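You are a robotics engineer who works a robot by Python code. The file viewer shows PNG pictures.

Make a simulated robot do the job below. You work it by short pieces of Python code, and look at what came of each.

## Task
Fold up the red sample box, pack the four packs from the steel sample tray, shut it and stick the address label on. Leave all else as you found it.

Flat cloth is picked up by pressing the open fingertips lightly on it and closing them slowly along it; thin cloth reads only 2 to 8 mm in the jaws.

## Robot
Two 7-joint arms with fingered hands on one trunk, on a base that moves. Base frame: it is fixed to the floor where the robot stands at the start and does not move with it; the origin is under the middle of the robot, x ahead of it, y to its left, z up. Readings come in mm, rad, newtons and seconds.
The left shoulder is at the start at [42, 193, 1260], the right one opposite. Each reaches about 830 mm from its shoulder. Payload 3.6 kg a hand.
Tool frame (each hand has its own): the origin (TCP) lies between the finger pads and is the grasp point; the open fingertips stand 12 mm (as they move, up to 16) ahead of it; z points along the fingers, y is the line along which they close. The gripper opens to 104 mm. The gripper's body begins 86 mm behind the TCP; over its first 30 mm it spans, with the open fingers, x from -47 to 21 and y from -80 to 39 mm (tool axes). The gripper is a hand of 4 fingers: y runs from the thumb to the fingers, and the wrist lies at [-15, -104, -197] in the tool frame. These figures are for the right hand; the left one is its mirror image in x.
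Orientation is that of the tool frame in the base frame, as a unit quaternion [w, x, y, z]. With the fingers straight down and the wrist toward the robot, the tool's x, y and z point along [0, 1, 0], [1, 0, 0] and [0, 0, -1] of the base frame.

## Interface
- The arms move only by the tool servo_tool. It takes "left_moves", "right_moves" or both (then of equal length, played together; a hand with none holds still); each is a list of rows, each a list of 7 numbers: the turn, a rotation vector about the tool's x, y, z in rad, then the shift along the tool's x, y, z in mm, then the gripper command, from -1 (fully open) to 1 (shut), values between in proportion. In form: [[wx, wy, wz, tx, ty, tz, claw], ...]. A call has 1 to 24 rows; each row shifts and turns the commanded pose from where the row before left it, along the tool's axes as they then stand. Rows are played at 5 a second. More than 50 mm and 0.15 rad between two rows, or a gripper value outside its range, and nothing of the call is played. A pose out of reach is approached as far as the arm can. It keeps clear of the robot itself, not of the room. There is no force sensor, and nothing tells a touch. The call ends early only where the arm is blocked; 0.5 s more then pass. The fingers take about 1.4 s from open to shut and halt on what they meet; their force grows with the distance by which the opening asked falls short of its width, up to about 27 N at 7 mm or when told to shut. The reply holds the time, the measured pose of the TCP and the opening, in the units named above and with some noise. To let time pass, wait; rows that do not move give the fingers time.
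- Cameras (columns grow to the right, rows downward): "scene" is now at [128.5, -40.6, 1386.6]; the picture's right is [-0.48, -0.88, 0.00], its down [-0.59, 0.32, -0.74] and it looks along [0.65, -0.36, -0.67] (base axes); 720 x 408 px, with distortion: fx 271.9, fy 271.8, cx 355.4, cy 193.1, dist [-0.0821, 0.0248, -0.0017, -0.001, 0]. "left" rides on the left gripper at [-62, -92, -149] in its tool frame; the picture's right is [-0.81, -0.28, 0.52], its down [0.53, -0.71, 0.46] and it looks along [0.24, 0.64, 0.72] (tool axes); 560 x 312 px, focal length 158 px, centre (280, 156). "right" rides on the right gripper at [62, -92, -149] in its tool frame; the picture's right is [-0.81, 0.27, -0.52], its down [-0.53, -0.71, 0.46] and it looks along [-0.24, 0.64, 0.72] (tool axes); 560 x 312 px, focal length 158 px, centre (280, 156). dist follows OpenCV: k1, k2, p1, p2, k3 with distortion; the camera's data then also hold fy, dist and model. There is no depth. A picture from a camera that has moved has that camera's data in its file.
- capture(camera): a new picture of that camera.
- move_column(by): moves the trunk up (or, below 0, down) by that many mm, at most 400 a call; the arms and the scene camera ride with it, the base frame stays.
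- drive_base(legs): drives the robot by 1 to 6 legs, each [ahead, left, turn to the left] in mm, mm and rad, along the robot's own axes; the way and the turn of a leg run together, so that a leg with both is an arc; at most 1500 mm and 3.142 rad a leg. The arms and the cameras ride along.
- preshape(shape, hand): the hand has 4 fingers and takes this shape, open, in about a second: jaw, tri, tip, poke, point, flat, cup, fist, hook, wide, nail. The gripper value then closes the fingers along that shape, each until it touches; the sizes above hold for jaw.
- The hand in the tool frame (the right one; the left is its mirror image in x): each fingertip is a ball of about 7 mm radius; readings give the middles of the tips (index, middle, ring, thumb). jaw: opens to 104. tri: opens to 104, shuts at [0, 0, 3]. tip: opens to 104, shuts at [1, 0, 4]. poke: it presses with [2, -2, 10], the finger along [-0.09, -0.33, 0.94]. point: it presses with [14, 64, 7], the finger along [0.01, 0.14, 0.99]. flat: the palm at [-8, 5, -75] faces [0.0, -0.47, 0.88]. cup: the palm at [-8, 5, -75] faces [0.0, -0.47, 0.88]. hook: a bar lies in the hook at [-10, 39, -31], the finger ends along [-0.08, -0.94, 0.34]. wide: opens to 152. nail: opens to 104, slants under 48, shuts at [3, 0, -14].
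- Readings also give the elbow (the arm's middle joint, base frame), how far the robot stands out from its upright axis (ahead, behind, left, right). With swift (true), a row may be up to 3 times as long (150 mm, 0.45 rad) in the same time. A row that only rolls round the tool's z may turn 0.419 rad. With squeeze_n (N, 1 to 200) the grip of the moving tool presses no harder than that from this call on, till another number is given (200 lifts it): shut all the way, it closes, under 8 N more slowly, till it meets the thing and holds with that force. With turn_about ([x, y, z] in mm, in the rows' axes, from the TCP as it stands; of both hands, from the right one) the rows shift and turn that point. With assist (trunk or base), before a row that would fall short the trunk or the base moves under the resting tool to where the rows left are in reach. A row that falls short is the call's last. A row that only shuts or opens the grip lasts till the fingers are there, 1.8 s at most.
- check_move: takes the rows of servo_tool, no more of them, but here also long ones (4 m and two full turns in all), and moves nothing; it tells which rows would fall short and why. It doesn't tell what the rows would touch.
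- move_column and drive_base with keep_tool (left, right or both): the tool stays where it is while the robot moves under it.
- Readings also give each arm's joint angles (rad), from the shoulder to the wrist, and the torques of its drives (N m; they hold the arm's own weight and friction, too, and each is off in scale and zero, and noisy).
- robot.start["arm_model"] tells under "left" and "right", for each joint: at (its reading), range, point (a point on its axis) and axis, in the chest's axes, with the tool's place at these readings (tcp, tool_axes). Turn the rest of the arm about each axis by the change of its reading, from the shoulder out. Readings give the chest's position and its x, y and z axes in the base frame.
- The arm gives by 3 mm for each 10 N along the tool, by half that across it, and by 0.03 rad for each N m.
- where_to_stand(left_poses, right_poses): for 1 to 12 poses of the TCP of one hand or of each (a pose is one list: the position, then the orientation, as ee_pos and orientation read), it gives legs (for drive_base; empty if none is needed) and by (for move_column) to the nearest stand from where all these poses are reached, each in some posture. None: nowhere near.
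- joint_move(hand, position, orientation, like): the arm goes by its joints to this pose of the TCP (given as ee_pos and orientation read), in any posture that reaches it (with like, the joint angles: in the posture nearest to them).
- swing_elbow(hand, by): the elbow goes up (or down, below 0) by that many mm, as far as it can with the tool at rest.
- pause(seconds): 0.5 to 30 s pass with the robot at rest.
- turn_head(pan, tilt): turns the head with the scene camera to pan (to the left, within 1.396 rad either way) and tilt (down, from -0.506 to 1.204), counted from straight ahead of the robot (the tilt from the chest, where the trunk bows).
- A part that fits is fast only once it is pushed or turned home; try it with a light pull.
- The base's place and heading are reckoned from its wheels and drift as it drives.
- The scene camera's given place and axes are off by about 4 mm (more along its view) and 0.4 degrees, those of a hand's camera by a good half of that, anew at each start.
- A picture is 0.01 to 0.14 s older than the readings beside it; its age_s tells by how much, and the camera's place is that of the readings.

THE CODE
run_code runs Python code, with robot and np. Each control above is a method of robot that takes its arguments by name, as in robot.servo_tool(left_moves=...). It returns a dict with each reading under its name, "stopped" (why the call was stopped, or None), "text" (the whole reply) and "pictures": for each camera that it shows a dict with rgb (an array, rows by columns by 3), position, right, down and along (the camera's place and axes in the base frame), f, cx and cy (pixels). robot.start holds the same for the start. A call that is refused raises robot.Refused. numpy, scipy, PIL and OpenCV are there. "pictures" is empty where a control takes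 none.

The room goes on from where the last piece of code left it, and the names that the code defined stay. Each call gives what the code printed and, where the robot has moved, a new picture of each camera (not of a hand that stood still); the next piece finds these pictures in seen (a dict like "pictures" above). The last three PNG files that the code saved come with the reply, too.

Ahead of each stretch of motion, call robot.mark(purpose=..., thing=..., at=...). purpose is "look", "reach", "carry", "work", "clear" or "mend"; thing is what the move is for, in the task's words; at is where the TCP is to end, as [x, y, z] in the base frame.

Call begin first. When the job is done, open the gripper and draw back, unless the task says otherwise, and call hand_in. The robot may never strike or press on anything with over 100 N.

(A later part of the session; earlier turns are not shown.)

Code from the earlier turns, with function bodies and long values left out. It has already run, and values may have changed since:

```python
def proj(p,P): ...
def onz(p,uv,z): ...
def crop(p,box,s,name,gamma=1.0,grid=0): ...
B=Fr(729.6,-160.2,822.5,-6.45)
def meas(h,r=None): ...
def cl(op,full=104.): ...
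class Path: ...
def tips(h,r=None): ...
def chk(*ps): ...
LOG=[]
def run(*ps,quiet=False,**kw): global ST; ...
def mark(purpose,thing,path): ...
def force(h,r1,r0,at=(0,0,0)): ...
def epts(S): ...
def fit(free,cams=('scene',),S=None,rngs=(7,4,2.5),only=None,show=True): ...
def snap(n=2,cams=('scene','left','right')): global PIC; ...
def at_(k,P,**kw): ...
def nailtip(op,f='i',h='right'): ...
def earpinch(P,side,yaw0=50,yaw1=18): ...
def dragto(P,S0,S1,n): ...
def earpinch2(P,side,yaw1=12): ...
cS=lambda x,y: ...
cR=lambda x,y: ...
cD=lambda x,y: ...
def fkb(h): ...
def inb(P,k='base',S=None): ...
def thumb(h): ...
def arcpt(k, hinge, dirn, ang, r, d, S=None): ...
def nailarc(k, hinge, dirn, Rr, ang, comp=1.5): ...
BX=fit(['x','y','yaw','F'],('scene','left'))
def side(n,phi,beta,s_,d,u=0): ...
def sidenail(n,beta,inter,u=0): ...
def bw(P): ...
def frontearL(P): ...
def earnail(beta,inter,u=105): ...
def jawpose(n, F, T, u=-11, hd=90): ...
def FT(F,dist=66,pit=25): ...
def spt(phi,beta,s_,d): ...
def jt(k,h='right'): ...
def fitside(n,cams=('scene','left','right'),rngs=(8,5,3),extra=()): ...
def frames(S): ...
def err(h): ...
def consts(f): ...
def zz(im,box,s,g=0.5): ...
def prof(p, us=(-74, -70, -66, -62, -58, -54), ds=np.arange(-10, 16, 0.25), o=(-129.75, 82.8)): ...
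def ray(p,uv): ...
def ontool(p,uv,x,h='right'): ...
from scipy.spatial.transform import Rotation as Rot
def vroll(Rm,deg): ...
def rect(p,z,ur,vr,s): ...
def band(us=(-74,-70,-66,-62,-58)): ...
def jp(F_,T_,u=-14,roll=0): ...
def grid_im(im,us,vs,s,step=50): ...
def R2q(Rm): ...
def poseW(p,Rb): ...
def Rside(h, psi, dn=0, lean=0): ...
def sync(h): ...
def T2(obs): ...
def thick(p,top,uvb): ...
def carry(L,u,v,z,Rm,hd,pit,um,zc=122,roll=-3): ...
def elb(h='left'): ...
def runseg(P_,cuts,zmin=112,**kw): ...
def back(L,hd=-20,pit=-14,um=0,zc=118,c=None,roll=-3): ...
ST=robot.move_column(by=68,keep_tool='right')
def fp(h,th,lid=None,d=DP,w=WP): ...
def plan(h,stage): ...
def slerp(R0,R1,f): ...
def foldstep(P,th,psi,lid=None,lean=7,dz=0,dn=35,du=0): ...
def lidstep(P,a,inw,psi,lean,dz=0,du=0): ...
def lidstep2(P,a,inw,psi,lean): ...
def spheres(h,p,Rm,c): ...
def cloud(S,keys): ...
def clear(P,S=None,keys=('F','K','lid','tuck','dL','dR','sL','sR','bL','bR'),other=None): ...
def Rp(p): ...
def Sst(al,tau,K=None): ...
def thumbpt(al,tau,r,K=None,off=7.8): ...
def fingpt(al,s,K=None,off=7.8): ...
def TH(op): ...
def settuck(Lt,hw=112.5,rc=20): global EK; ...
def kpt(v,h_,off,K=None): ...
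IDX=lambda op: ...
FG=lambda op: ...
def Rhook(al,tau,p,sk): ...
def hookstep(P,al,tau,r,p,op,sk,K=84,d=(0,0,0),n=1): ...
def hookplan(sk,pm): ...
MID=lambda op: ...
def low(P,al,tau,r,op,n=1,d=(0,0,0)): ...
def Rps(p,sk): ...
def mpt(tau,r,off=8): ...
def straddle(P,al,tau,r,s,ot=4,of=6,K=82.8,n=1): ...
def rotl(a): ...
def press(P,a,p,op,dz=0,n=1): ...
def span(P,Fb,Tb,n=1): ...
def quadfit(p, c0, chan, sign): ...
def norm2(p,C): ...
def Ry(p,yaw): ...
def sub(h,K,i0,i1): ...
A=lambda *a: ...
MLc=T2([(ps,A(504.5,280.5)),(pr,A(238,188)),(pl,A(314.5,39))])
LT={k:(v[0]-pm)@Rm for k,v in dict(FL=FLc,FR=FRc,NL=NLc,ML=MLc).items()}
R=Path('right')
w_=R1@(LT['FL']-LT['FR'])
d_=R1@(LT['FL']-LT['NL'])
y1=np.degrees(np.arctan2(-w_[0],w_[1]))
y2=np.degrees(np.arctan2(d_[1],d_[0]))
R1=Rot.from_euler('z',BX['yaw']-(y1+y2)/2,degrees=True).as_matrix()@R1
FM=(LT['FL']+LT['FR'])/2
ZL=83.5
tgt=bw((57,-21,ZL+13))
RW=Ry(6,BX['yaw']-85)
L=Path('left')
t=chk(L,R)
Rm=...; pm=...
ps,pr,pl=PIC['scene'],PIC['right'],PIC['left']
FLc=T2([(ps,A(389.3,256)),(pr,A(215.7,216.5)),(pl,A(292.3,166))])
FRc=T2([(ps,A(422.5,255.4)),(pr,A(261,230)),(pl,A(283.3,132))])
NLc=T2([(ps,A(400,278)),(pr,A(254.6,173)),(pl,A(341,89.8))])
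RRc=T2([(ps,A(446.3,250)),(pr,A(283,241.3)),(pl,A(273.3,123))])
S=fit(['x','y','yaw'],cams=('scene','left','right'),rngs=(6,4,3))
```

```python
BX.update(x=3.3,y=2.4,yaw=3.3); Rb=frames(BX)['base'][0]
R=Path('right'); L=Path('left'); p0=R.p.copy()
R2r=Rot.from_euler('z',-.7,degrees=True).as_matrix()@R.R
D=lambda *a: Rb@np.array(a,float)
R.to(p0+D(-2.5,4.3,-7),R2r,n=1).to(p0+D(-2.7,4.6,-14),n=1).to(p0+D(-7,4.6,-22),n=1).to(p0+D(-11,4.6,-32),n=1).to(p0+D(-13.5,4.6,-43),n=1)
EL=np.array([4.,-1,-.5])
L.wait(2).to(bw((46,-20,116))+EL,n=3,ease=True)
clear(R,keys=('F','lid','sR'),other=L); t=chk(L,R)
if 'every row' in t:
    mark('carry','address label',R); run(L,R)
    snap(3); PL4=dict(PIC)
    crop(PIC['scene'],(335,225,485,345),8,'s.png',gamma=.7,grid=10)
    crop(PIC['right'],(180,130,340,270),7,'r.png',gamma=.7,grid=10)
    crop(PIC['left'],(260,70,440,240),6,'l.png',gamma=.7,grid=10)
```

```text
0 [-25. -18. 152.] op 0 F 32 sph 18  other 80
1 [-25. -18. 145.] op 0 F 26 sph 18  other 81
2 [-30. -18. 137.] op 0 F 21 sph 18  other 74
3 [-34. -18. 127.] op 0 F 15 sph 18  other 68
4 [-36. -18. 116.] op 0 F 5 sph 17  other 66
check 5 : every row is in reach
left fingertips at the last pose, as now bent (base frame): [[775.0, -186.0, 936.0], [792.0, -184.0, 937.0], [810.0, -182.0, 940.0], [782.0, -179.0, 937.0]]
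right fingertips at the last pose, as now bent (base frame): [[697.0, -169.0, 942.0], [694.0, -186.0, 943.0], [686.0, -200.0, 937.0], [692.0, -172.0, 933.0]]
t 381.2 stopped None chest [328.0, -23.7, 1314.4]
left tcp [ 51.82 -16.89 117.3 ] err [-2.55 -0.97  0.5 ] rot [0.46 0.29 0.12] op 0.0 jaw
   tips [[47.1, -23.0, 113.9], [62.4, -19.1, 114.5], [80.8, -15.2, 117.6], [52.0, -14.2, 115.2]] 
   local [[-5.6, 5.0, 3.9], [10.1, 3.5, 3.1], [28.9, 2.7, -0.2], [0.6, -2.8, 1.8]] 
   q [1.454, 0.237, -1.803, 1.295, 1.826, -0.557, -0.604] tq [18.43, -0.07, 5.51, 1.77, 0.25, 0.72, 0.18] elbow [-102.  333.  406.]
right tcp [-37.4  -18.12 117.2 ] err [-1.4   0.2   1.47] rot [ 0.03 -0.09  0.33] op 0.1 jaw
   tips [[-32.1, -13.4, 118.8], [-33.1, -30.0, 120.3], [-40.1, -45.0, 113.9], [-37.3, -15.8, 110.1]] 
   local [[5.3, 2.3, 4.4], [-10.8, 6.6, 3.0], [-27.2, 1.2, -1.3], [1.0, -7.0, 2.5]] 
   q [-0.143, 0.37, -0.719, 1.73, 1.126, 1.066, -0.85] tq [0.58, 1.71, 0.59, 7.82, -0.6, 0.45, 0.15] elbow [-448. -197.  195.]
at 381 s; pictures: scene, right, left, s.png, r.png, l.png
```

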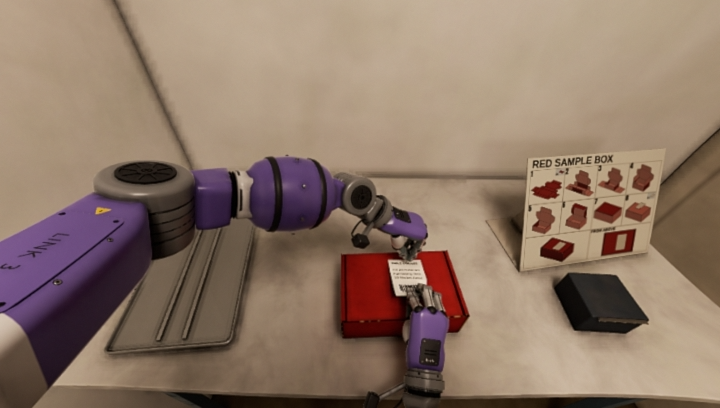

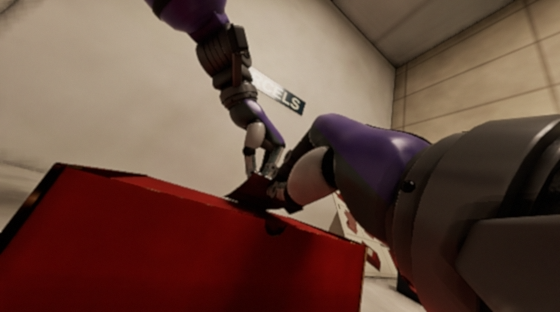

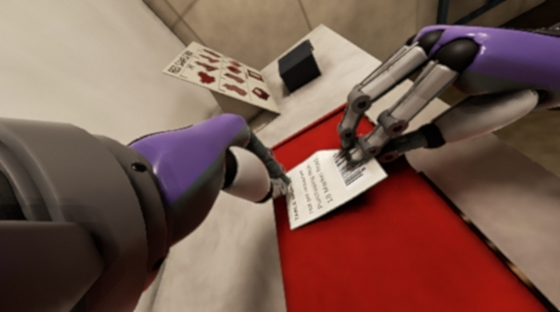

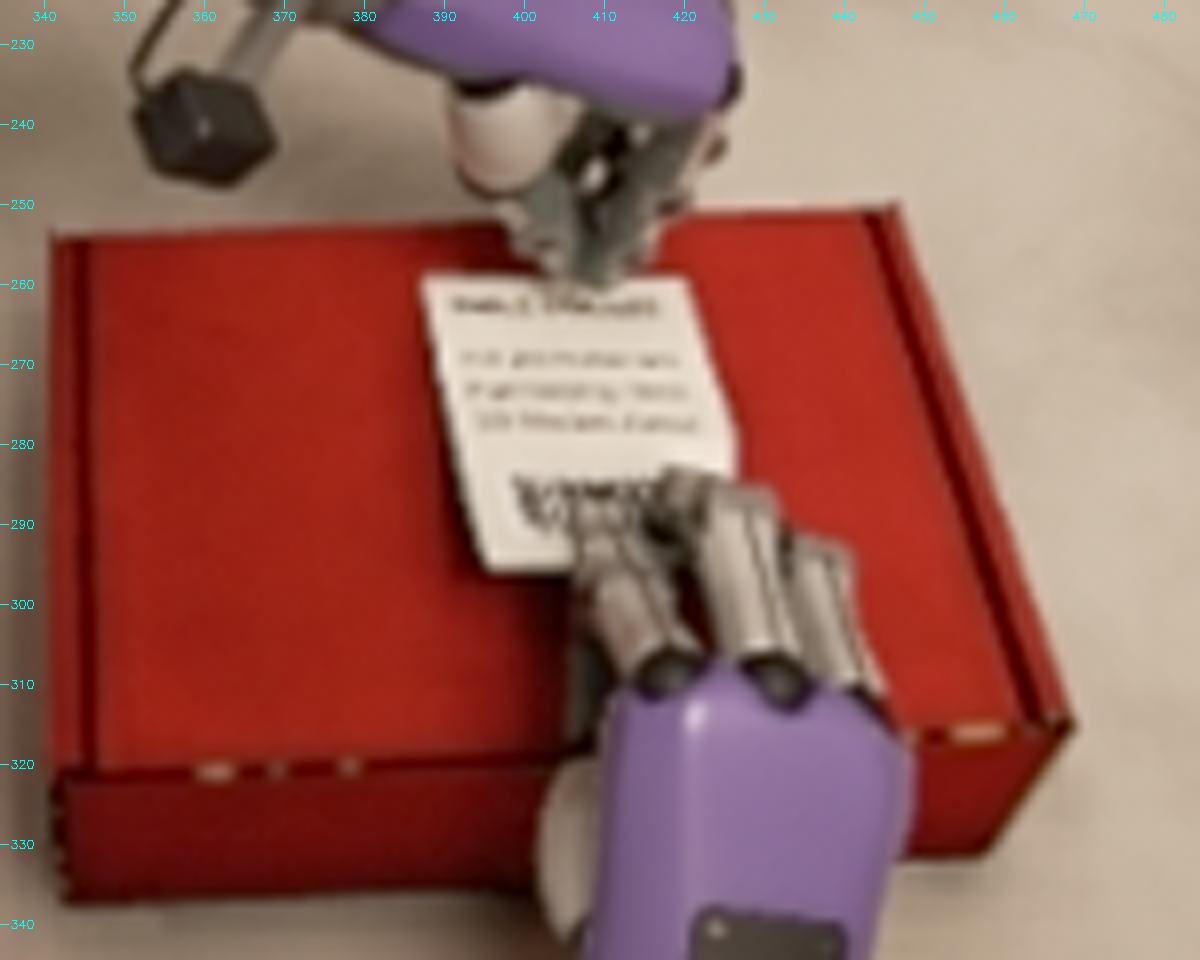

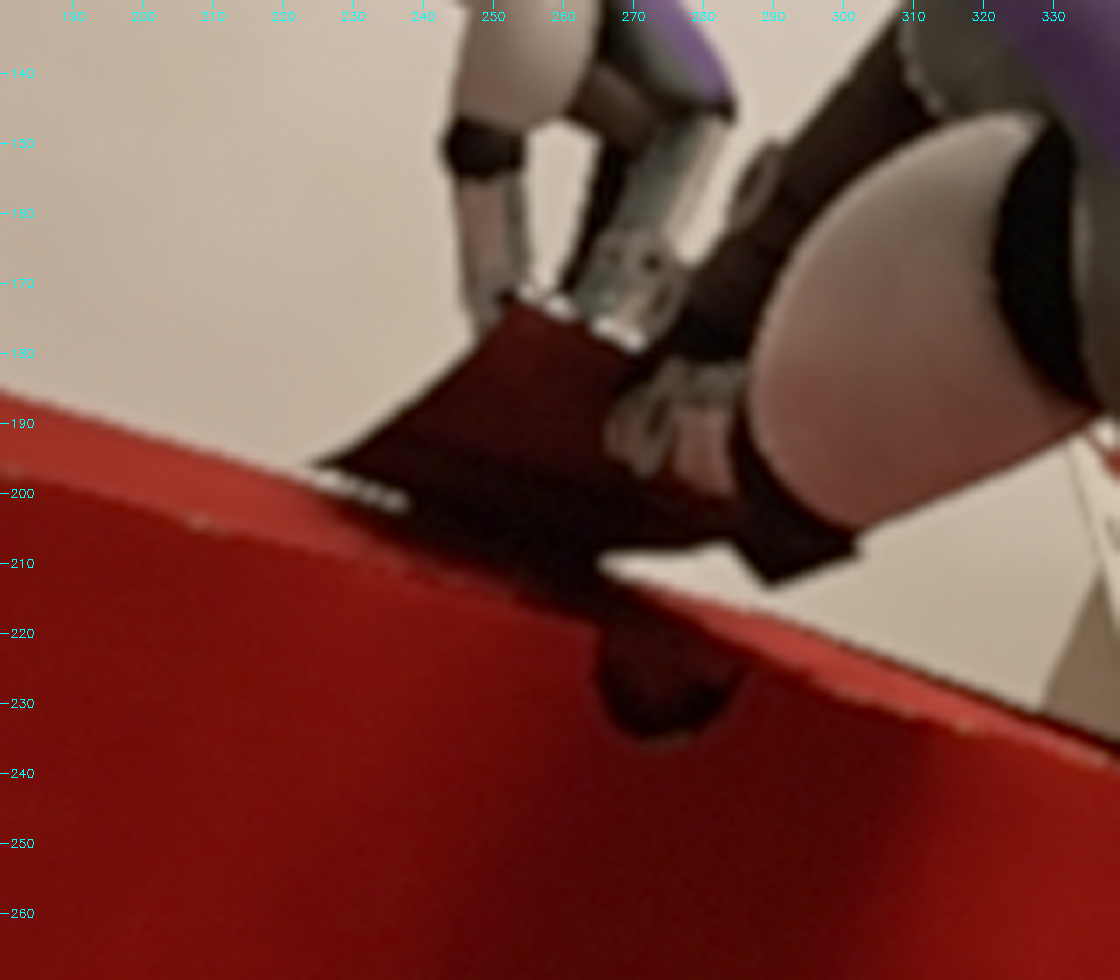

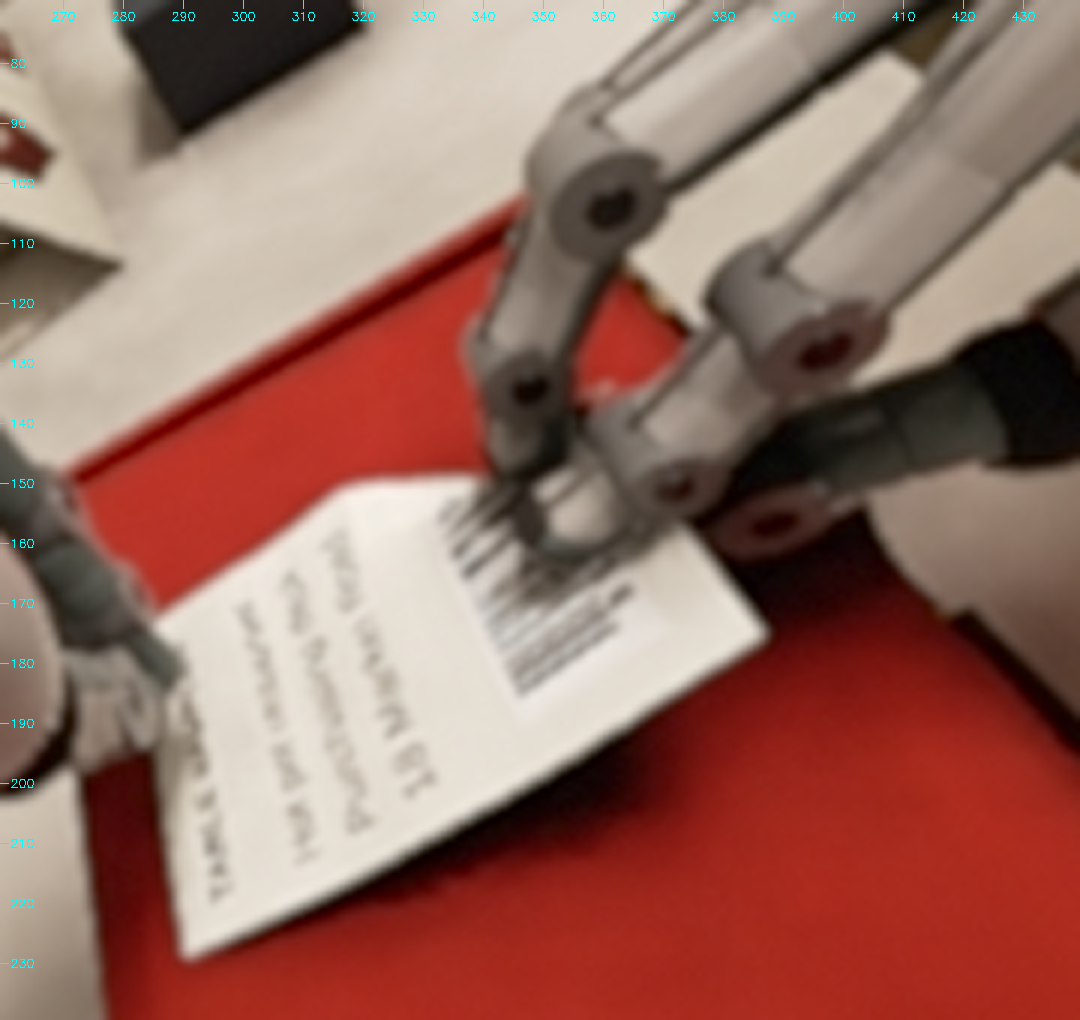

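```python
ps,pr,pl=PIC['scene'],PIC['right'],PIC['left']
Ss=fit(['x','y','yaw'],cams=('scene',),rngs=(5,3)); Sl=fit(['x','y','yaw'],cams=('left',),rngs=(5,3))
print('scene',inb(B.b(onz(ps,A((386.8,258.7),(420.2,258.9),(341,253.3),(446.3,250),(389.2,270),(423.8,270)),822.5+84)),'base',Ss).round(1).tolist())
print('left',inb(B.b(onz(pl,A((290,230),(285.5,199),(315,218.5),(286,171.5),(272,198),(277,239)),822.5+84)),'base',Sl).round(1).tolist())
NLc=T2([(ps,A(395.2,296)),(pr,A(253,171)),(pl,A(388,175))]); FLc=T2([(ps,A(386.8,258.7)),(pl,A(290,230))]); print(inb(NLc[0]),NLc[1],inb(FLc[0]),FLc[1])
```

```text
{'x': 2.6, 'y': 1.0, 'yaw': 3.0} n [249] med 0.49
{'x': 4.8, 'y': 0.3, 'yaw': 3.8} n [57] med 0.08
scene [[65.1, 19.7, 82.7], [61.0, -59.0, 82.7], [84.7, 127.1, 82.7], [83.5, -128.3, 82.7], [34.2, 17.9, 82.7], [30.5, -60.9, 82.7]]
left [[62.8, 18.8, 82.7], [60.6, -20.1, 82.7], [29.9, 17.0, 82.7], [50.9, -61.3, 82.7], [81.0, -30.5, 82.7], [81.8, 23.0, 82.7]]
[-48.2   18.71 119.  ] [[-0.2, -0.5], [1.3, 0.4], [1.4, 1.0]] [62.17 18.55 86.2 ] [[0.0, -0.0], [0.1, 0.0]]
at 381 s; pictures: none, as the robot has not moved
```

```python
R=Path('right'); L=Path('left'); F3=dict(ST)
R.by(D(-4.5,0,-1.5),n=1)
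L.by(D(-3,0,-7),n=1).by(D(-2,.5,-9),n=1).by(D(0,0,-7),n=1).by(D(0,0,-4),n=1).wait(1)
mark('work','address label',L); run(L,R); print(force('left',ST,F3),inb(tips('left')).round(1))
snap(3); PL5=dict(PIC); ps,pr,pl=PIC['scene'],PIC['right'],PIC['left']
crop(PIC['scene'],(335,225,485,345),8,'s.png',gamma=.7,grid=10)
crop(PIC['left'],(260,70,440,240),6,'l.png',gamma=.7,grid=10)
```

```text
t 382.3 stopped None chest [327.6, -23.4, 1314.4]
left tcp [ 47.65 -14.64  94.4 ] err [-1.71  1.07  4.6 ] rot [0.35 0.29 0.35] op 0.0 jaw
   tips [[44.0, -21.5, 90.6], [58.2, -16.8, 91.6], [76.6, -12.8, 94.7], [48.0, -13.7, 92.3]] 
   local [[-4.6, 5.8, 4.4], [10.1, 3.5, 3.1], [28.9, 2.7, -0.2], [0.5, -1.1, 2.0]] 
   q [1.41, 0.23, -1.815, 1.267, 1.833, -0.524, -0.646] tq [15.28, 0.04, 3.29, 0.08, -0.27, 0.08, 0.06] elbow [-105.  332.  388.]
right tcp [-40.74 -17.99 114.8 ] err [-0.24  0.58  0.57] rot [-0.09  0.02  0.36] op 0.1 jaw
   tips [[-35.5, -13.2, 116.4], [-36.4, -29.9, 118.0], [-43.4, -44.9, 111.5], [-40.6, -15.7, 107.7]] 
   local [[5.3, 2.3, 4.4], [-10.8, 6.6, 3.0], [-27.2, 1.2, -1.3], [1.0, -7.0, 2.5]] 
   q [-0.152, 0.374, -0.723, 1.728, 1.119, 1.075, -0.845] tq [0.62, 0.89, 0.04, 7.79, -0.77, 0.64, 0.22] elbow [-448. -199.  195.]
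(array([-0.94,  0.14,  7.76]), array([-0.11, -0.77,  0.57, -0.72, -0.04, -0.09, -0.01])) [[ 39.3 -26.2  89.3]
 [ 53.7 -22.4  90.3]
 [ 72.3 -19.4  93.4]
 [ 43.7 -18.6  91. ]]
at 382 s; pictures: scene, right, left, s.png, l.png
```

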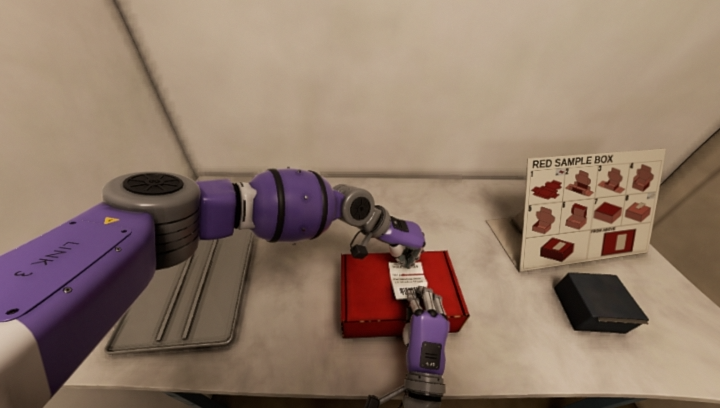

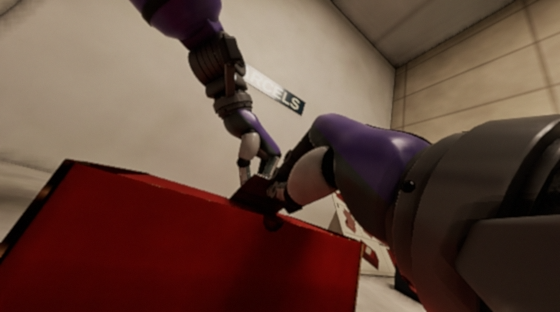

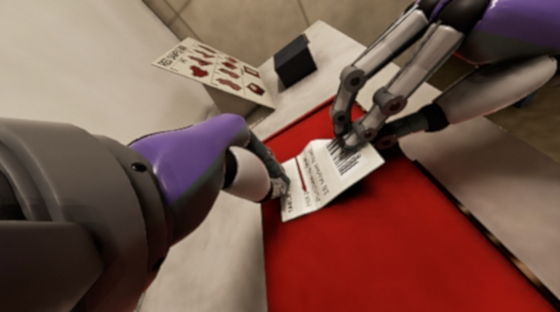

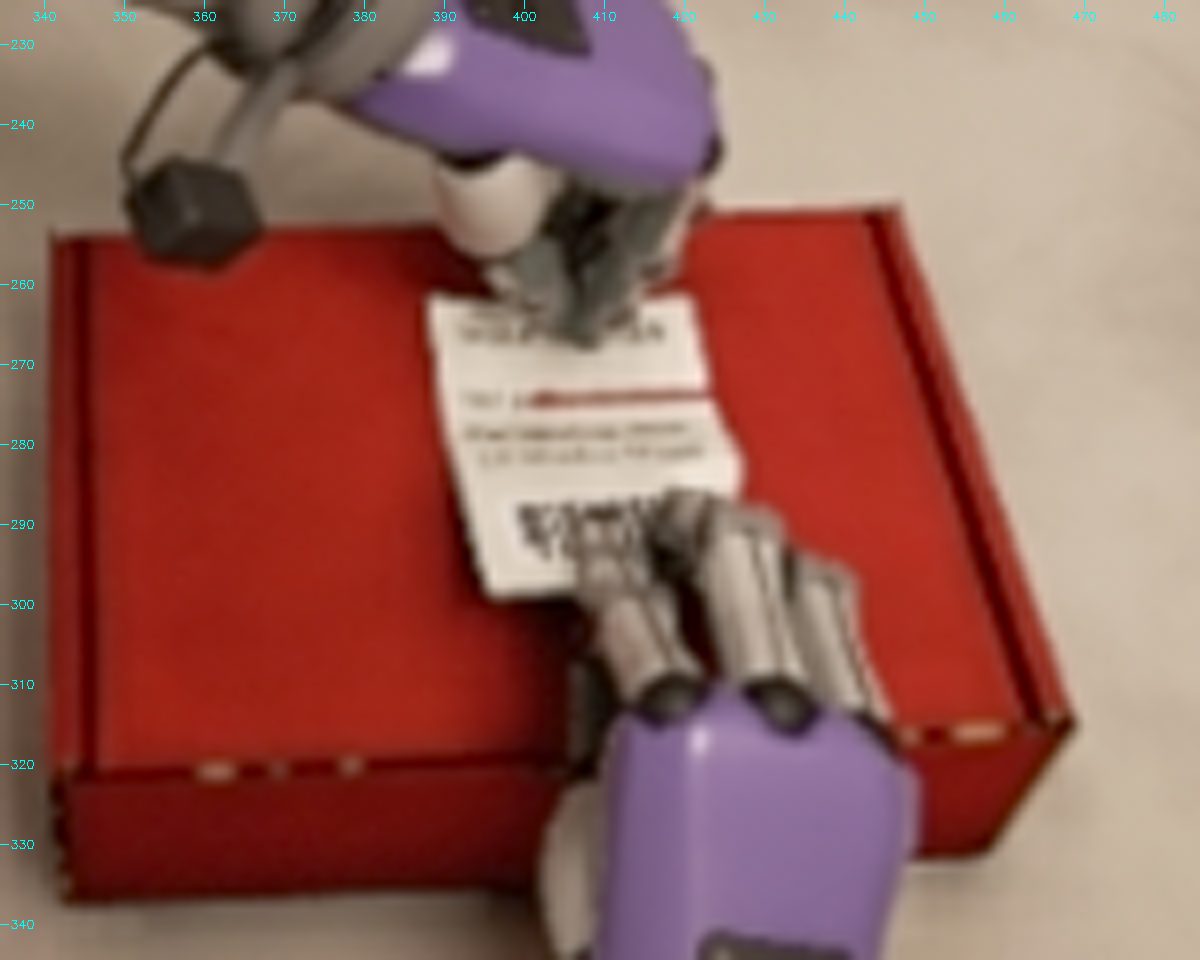

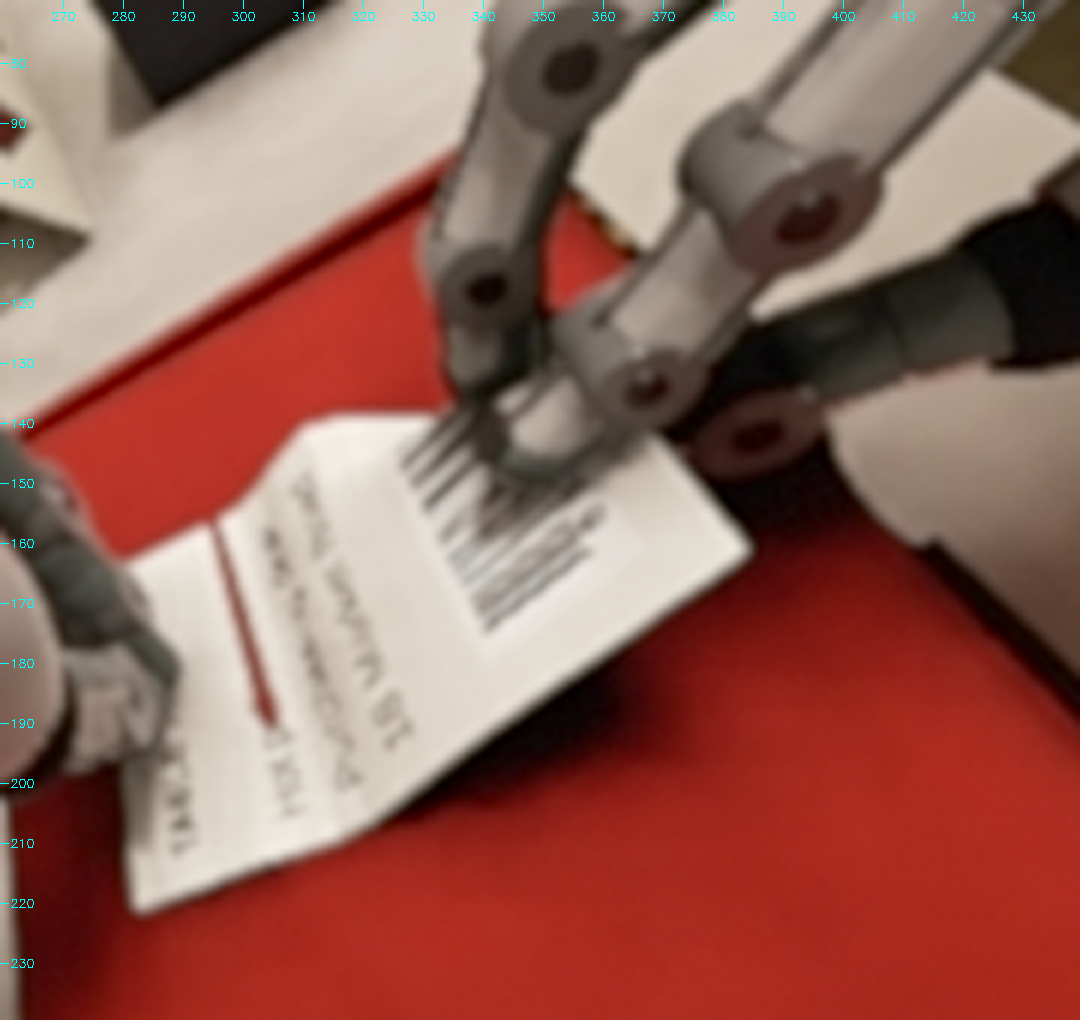

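```python
R=Path('right'); L=Path('left'); p0=R.p.copy(); Rr=R.R
R.to(p0+Rr[:,1]*8,c=cl(18),n=1).wait(1)
p1=R.p.copy()
R.to(p1+D(-14,0,0),n=1).to(p1+D(-36,-4,3),n=1).to(p1+D(-58,-30,14),n=1).to(p1+D(-68,-70,26),c=cl(40),n=1).to(p1+D(-70,-110,34),c=cl(50),n=1).to(p1+D(-70,-135,38),c=cl(60),n=1)
clear(R,keys=('F','lid','sR'),other=L); t=chk(R)
if 'every row' in t:
    mark('clear','address label',R); run(R,squeeze_n=200)
    snap(3); PL6=dict(PIC); ps,pr,pl=PIC['scene'],PIC['right'],PIC['left']
    crop(PIC['scene'],(335,225,485,345),8,'s.png',gamma=.7,grid=10)
    crop(PIC['left'],(260,70,440,240),6,'l.png',gamma=.7,grid=10)
    crop(PIC['right'],(60,100,300,280),5,'r.png',gamma=.7,grid=10)
```

```text
0 [-38. -20. 122.] op 18 F 5 sph 17  other 58
1 [-38. -20. 122.] op 18 F 5 sph 17  other 58
2 [-52. -21. 122.] op 18 F 8 sph 17  other 71
3 [-74. -26. 125.] op 18 F 18 sph 15  other 91
4 [-94. -53. 136.] op 18 F 34 sph 15  other 110
5 [-102.  -94.  148.] op 40 F 44 sph 15  other 124
6 [-101. -134.  156.] op 50 F 49 sph 15  other 145
7 [-100. -159.  160.] op 60 F 54 sph 15  other 161
check 8 : every row is in reach
right fingertips at the last pose, as now bent (base frame): [[618.0, -301.0, 985.0], [615.0, -319.0, 986.0], [607.0, -333.0, 980.0], [613.0, -304.0, 976.0]]
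t 384.7 stopped None chest [327.0, -24.9, 1314.1]
right tcp [-102.3  -157.09  160.6 ] err [-2.34  1.84  0.98] rot [ 0.01 -0.19  0.21] op 66.5 jaw
   tips [[-86.4, -157.9, 194.1], [-87.0, -174.1, 192.1], [-92.2, -190.1, 189.6], [-117.1, -148.1, 116.1]] 
   local [[6.3, 36.4, 3.7], [-10.0, 37.4, 3.9], [-26.5, 36.5, -0.1], [-0.2, -47.7, 1.0]] 
   q [-0.337, 0.935, -0.745, 2.018, 1.342, 1.353, -0.726] tq [-0.16, 8.15, 1.37, 6.05, -0.81, 0.66, 0.09] elbow [-459. -343.  299.]
at 386 s; pictures: scene, right, s.png, l.png, r.png
```

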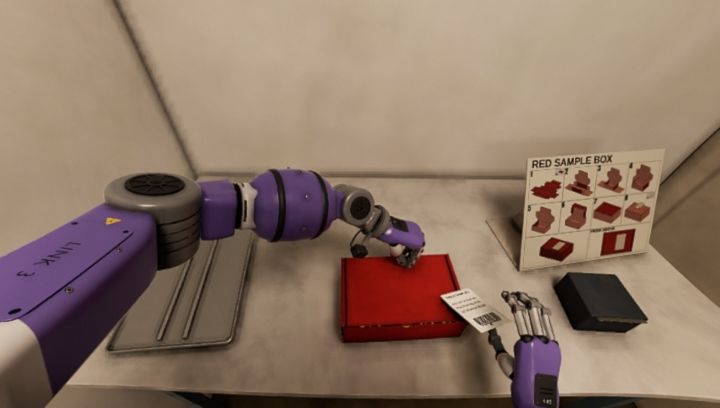

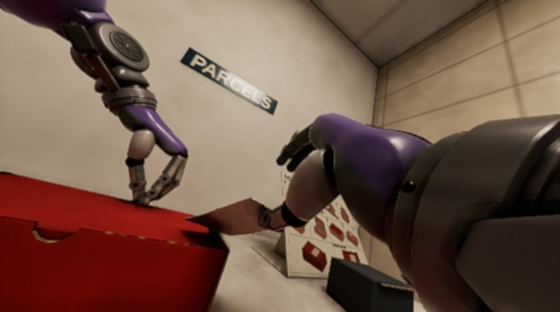

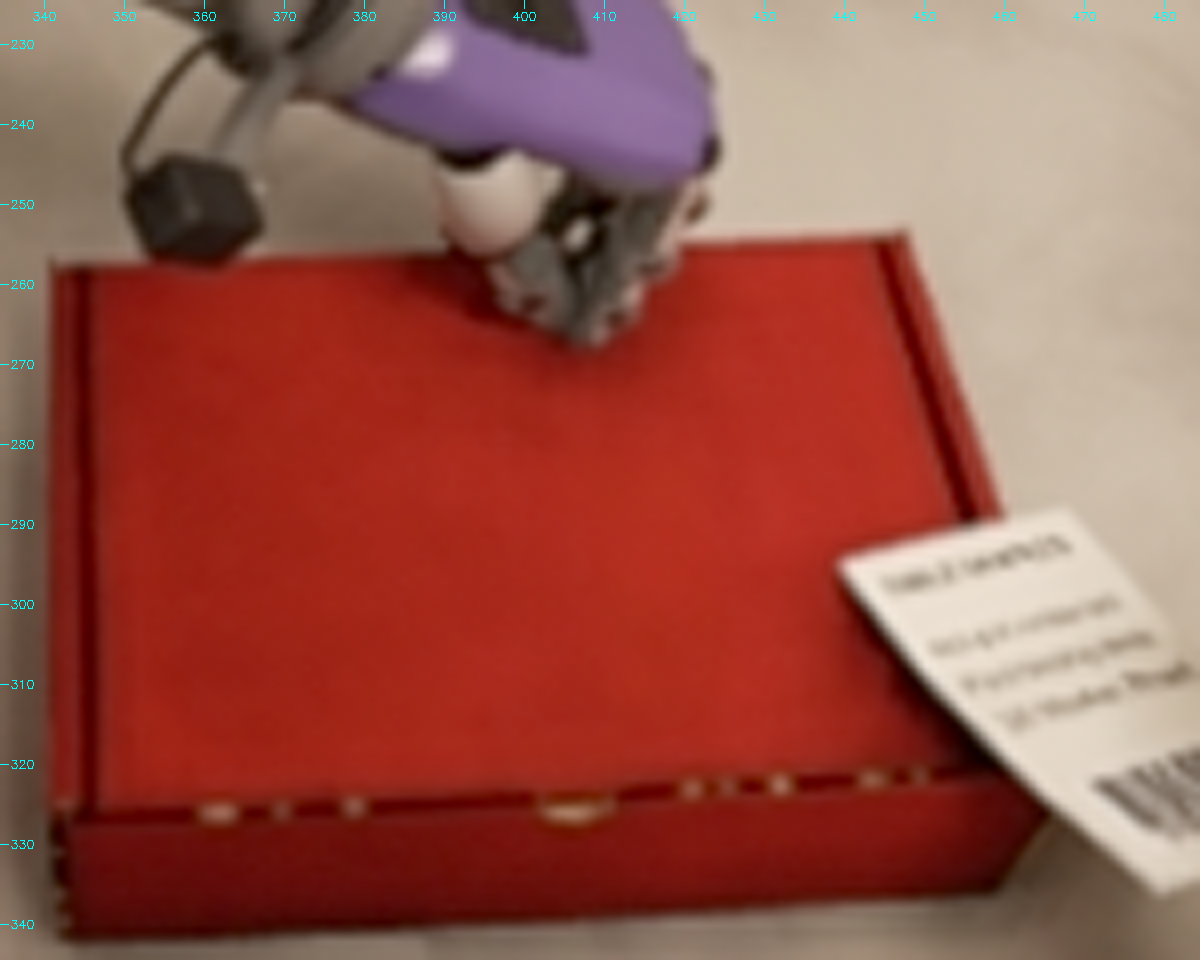

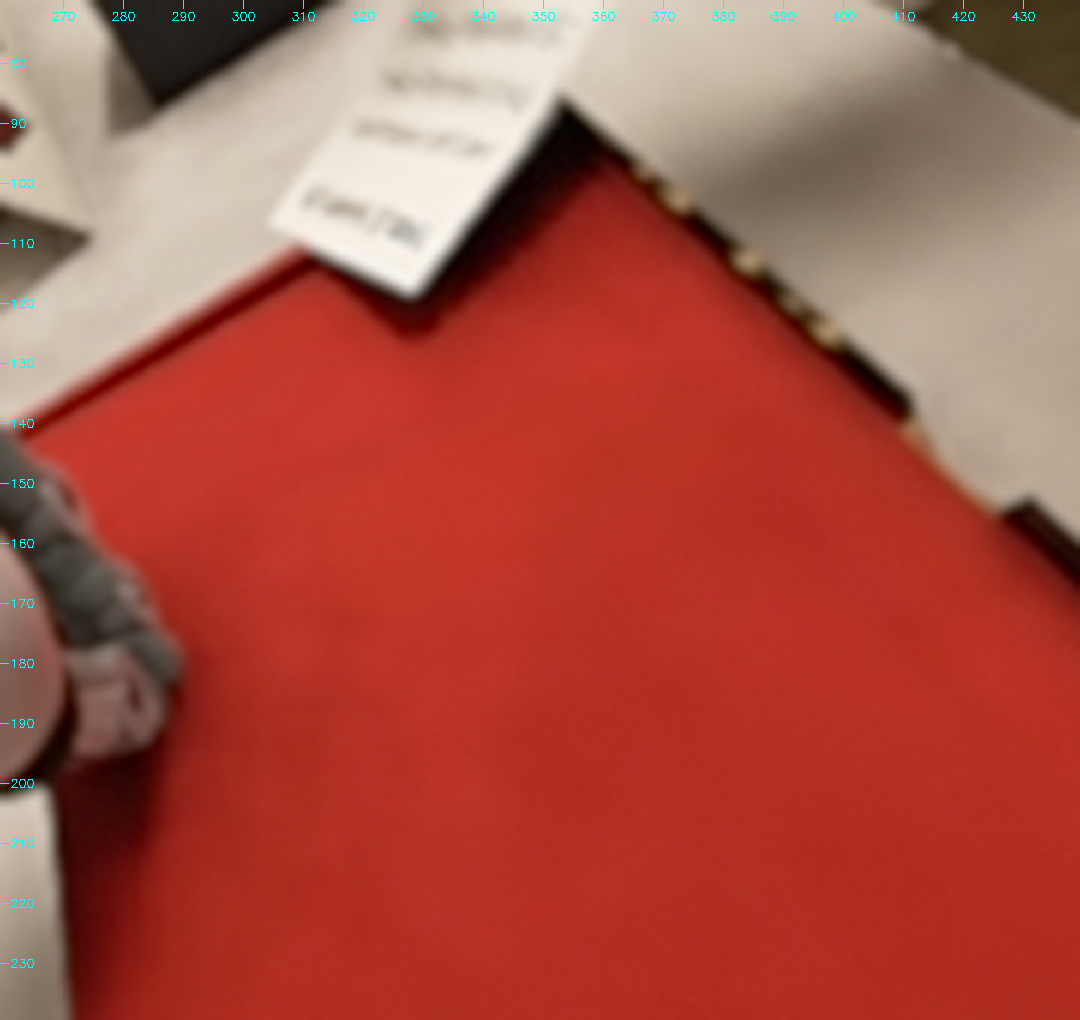

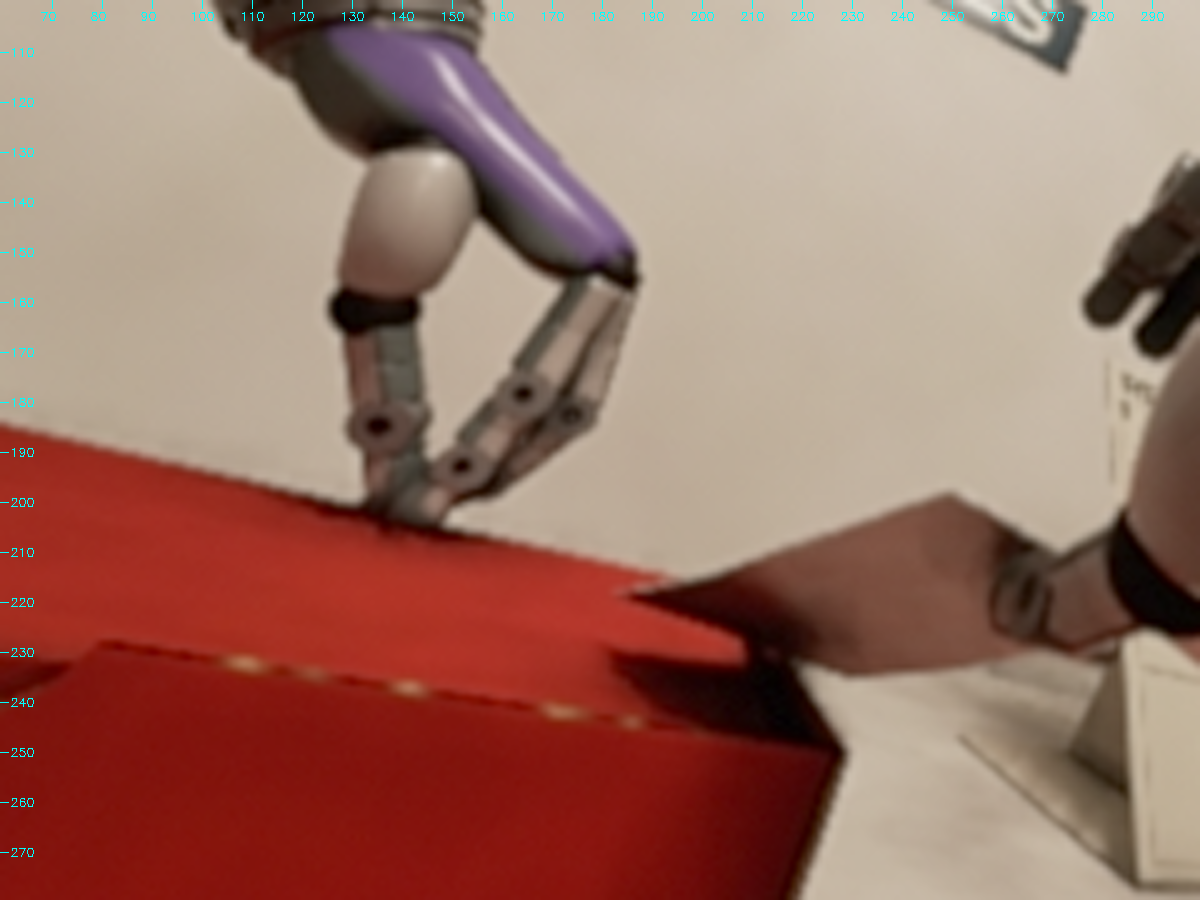

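```python
snap(8); PL6=dict(PIC); ps,pr,pl=PIC['scene'],PIC['right'],PIC['left']
S=fit(['x','y','yaw','K'],cams=('scene','left','right'),S=dict(BX,x=-8),rngs=(9,5,3))
crop(PIC['scene'],(430,275,550,385),9,'s.png',gamma=.7,grid=10)
crop(PIC['left'],(290,0,430,130),8,'l.png',gamma=.7,grid=10)
crop(PIC['right'],(220,185,320,250),12,'r.png',gamma=.55,grid=10)
for r in LOG[-3:]: print(r['time'],r['right_fingertips'],r['left_fingertips'],r['left_ee_pos'])
```

```text
{'x': -6.5, 'y': -0.2, 'yaw': 3.1, 'K': 90.2} n [261, 55, 84] med 0.41
381.2 [[5.3, 2.3, 4.4], [-10.8, 6.6, 3.0], [-27.2, 1.2, -1.3], [1.0, -7.0, 2.5]] [[-5.6, 5.0, 3.9], [10.1, 3.5, 3.1], [28.9, 2.7, -0.2], [0.6, -2.8, 1.8]] [779.2, -182.8, 939.8]
382.3 [[5.3, 2.3, 4.4], [-10.8, 6.6, 3.0], [-27.2, 1.2, -1.3], [1.0, -7.0, 2.5]] [[-4.6, 5.8, 4.4], [10.1, 3.5, 3.1], [28.9, 2.7, -0.2], [0.5, -1.1, 2.0]] [775.3, -180.1, 916.9]
384.7 [[6.3, 36.4, 3.7], [-10.0, 37.4, 3.9], [-26.5, 36.5, -0.1], [-0.2, -47.7, 1.0]] [[-5.1, 5.7, 5.3], [10.1, 3.5, 3.1], [28.9, 2.7, -0.2], [0.5, -1.1, 2.0]] [775.5, -180.0, 916.4]
at 386 s; pictures: s.png, l.png, r.png
```

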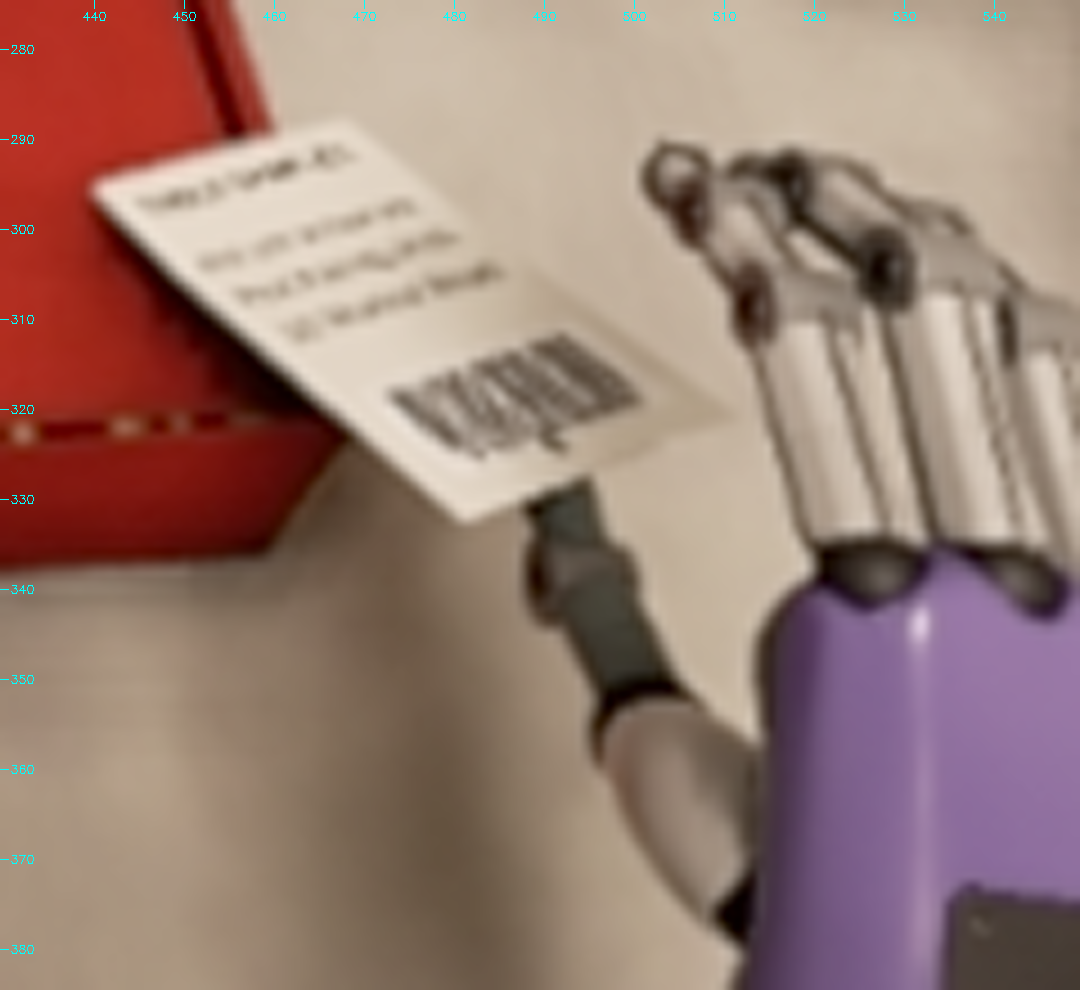

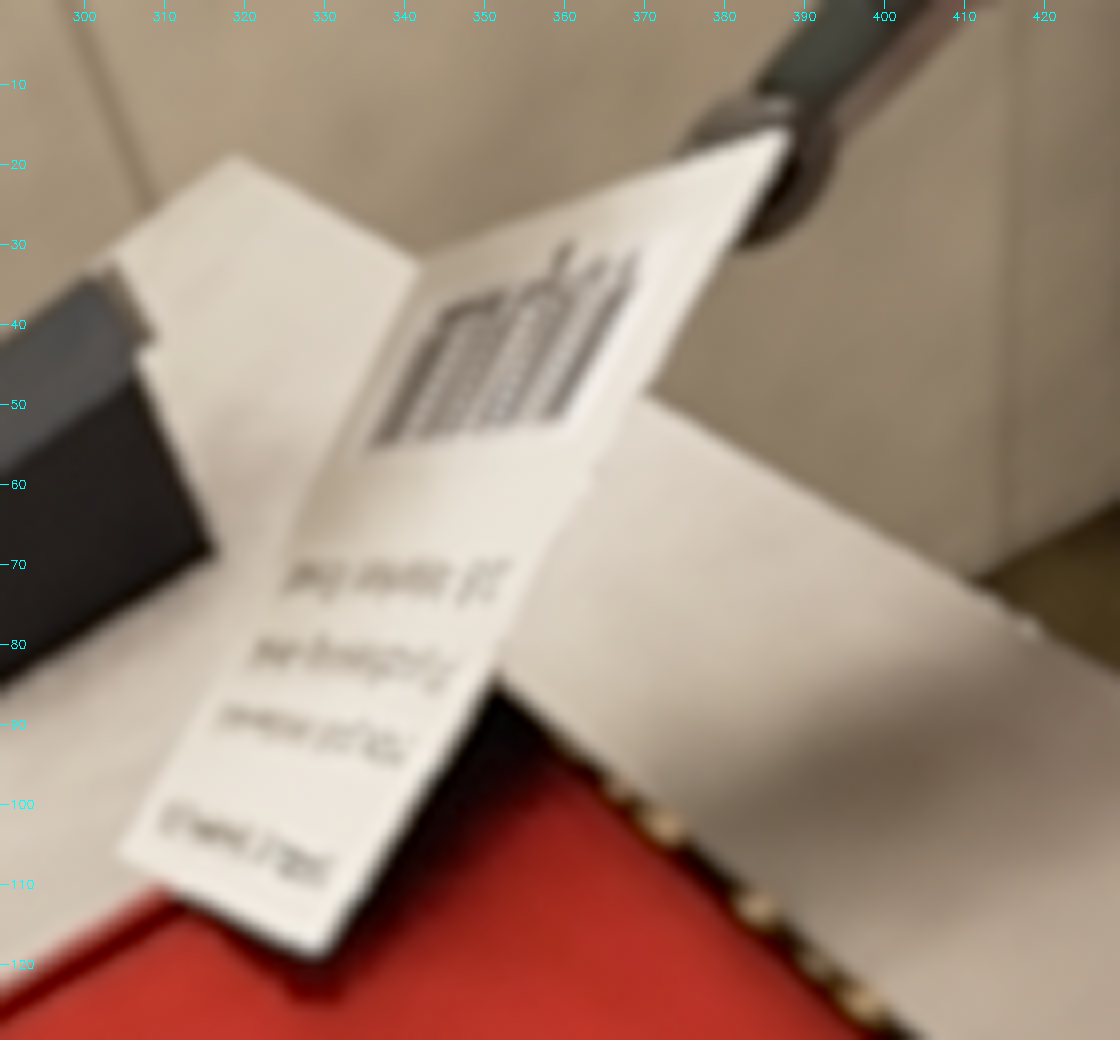

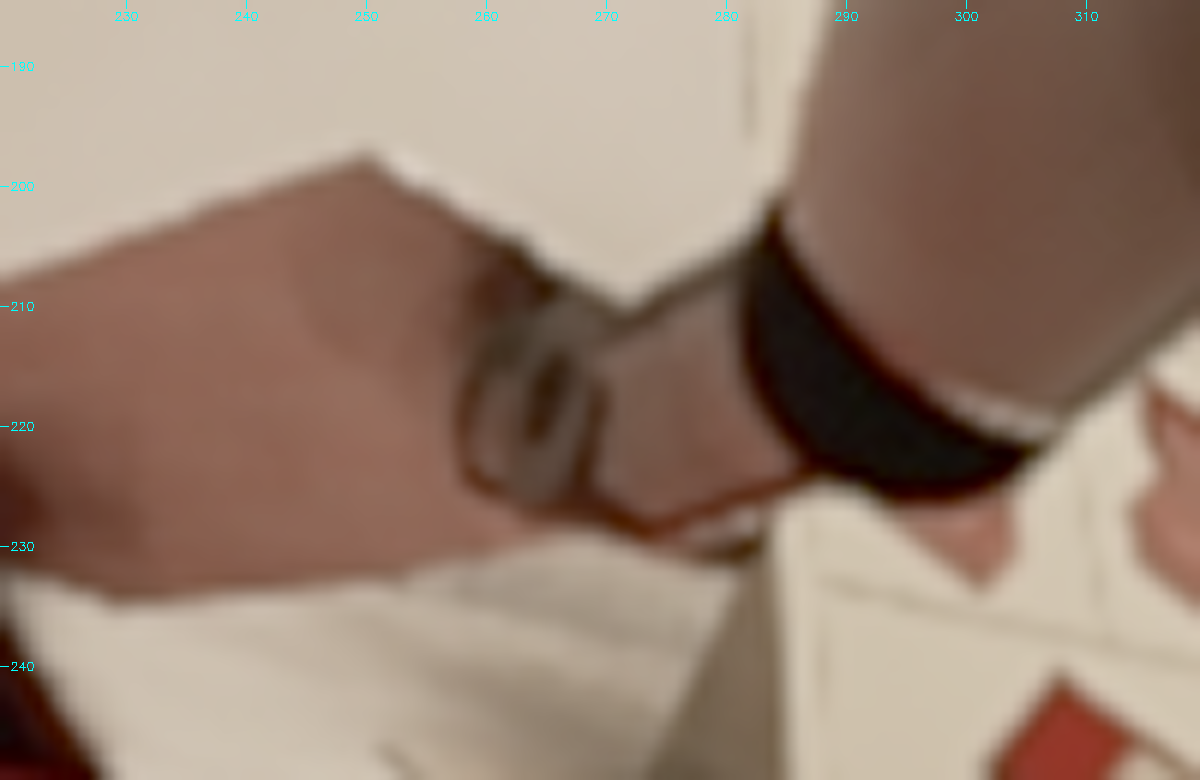

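```python
BX.update(x=-6.5,y=-.2,yaw=3.1,K=90)
R=Path('right'); T0=R.p+R.R@TH(60)
for op in (54,48,41,34,27,20,13,7): R.to(T0,c=cl(op),at=TH(op),n=1)
R.to(T0+R.R[:,1]*1.5,c=cl(3),at=TH(3),n=1).to(c=1,n=1)
t=chk(R)
if 'every row' in t:
    mark('mend','address label',R); run(R,squeeze_n=6)
    snap(3); PL7=dict(PIC); ps,pr,pl=PIC['scene'],PIC['right'],PIC['left']
    crop(PIC['scene'],(430,275,550,385),9,'s.png',gamma=.7,grid=10)
    crop(PIC['left'],(290,0,430,130),8,'l.png',gamma=.7,grid=10)
    crop(PIC['right'],(170,140,330,260),7,'r.png',gamma=.55,grid=10)
```

```text
check 10 : every row is in reach
right fingertips at the last pose, as now bent (base frame): [[620.0, -303.0, 993.0], [617.0, -320.0, 990.0], [611.0, -335.0, 989.0], [595.0, -291.0, 922.0]]
t 390.3 stopped None chest [327.0, -24.9, 1314.1]
right tcp [-109.75 -154.41  137.1 ] err [-0.84 -0.7   2.42] rot [-0.14 -0.29 -0.01] op 12.1 jaw
   tips [[-102.5, -150.3, 146.3], [-103.5, -167.8, 144.9], [-109.3, -182.6, 139.5], [-111.3, -152.4, 125.7]] 
   local [[6.2, 10.1, 3.7], [-11.3, 11.8, 3.4], [-27.2, 7.7, -0.1], [-0.2, -11.4, 2.3]] 
   q [-0.319, 0.871, -0.771, 1.92, 1.29, 1.363, -0.681] tq [-0.8, 7.97, 1.19, 6.38, -0.68, 0.59, 0.17] elbow [-463. -329.  283.]
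at 390 s; pictures: scene, right, s.png, l.png, r.png
```

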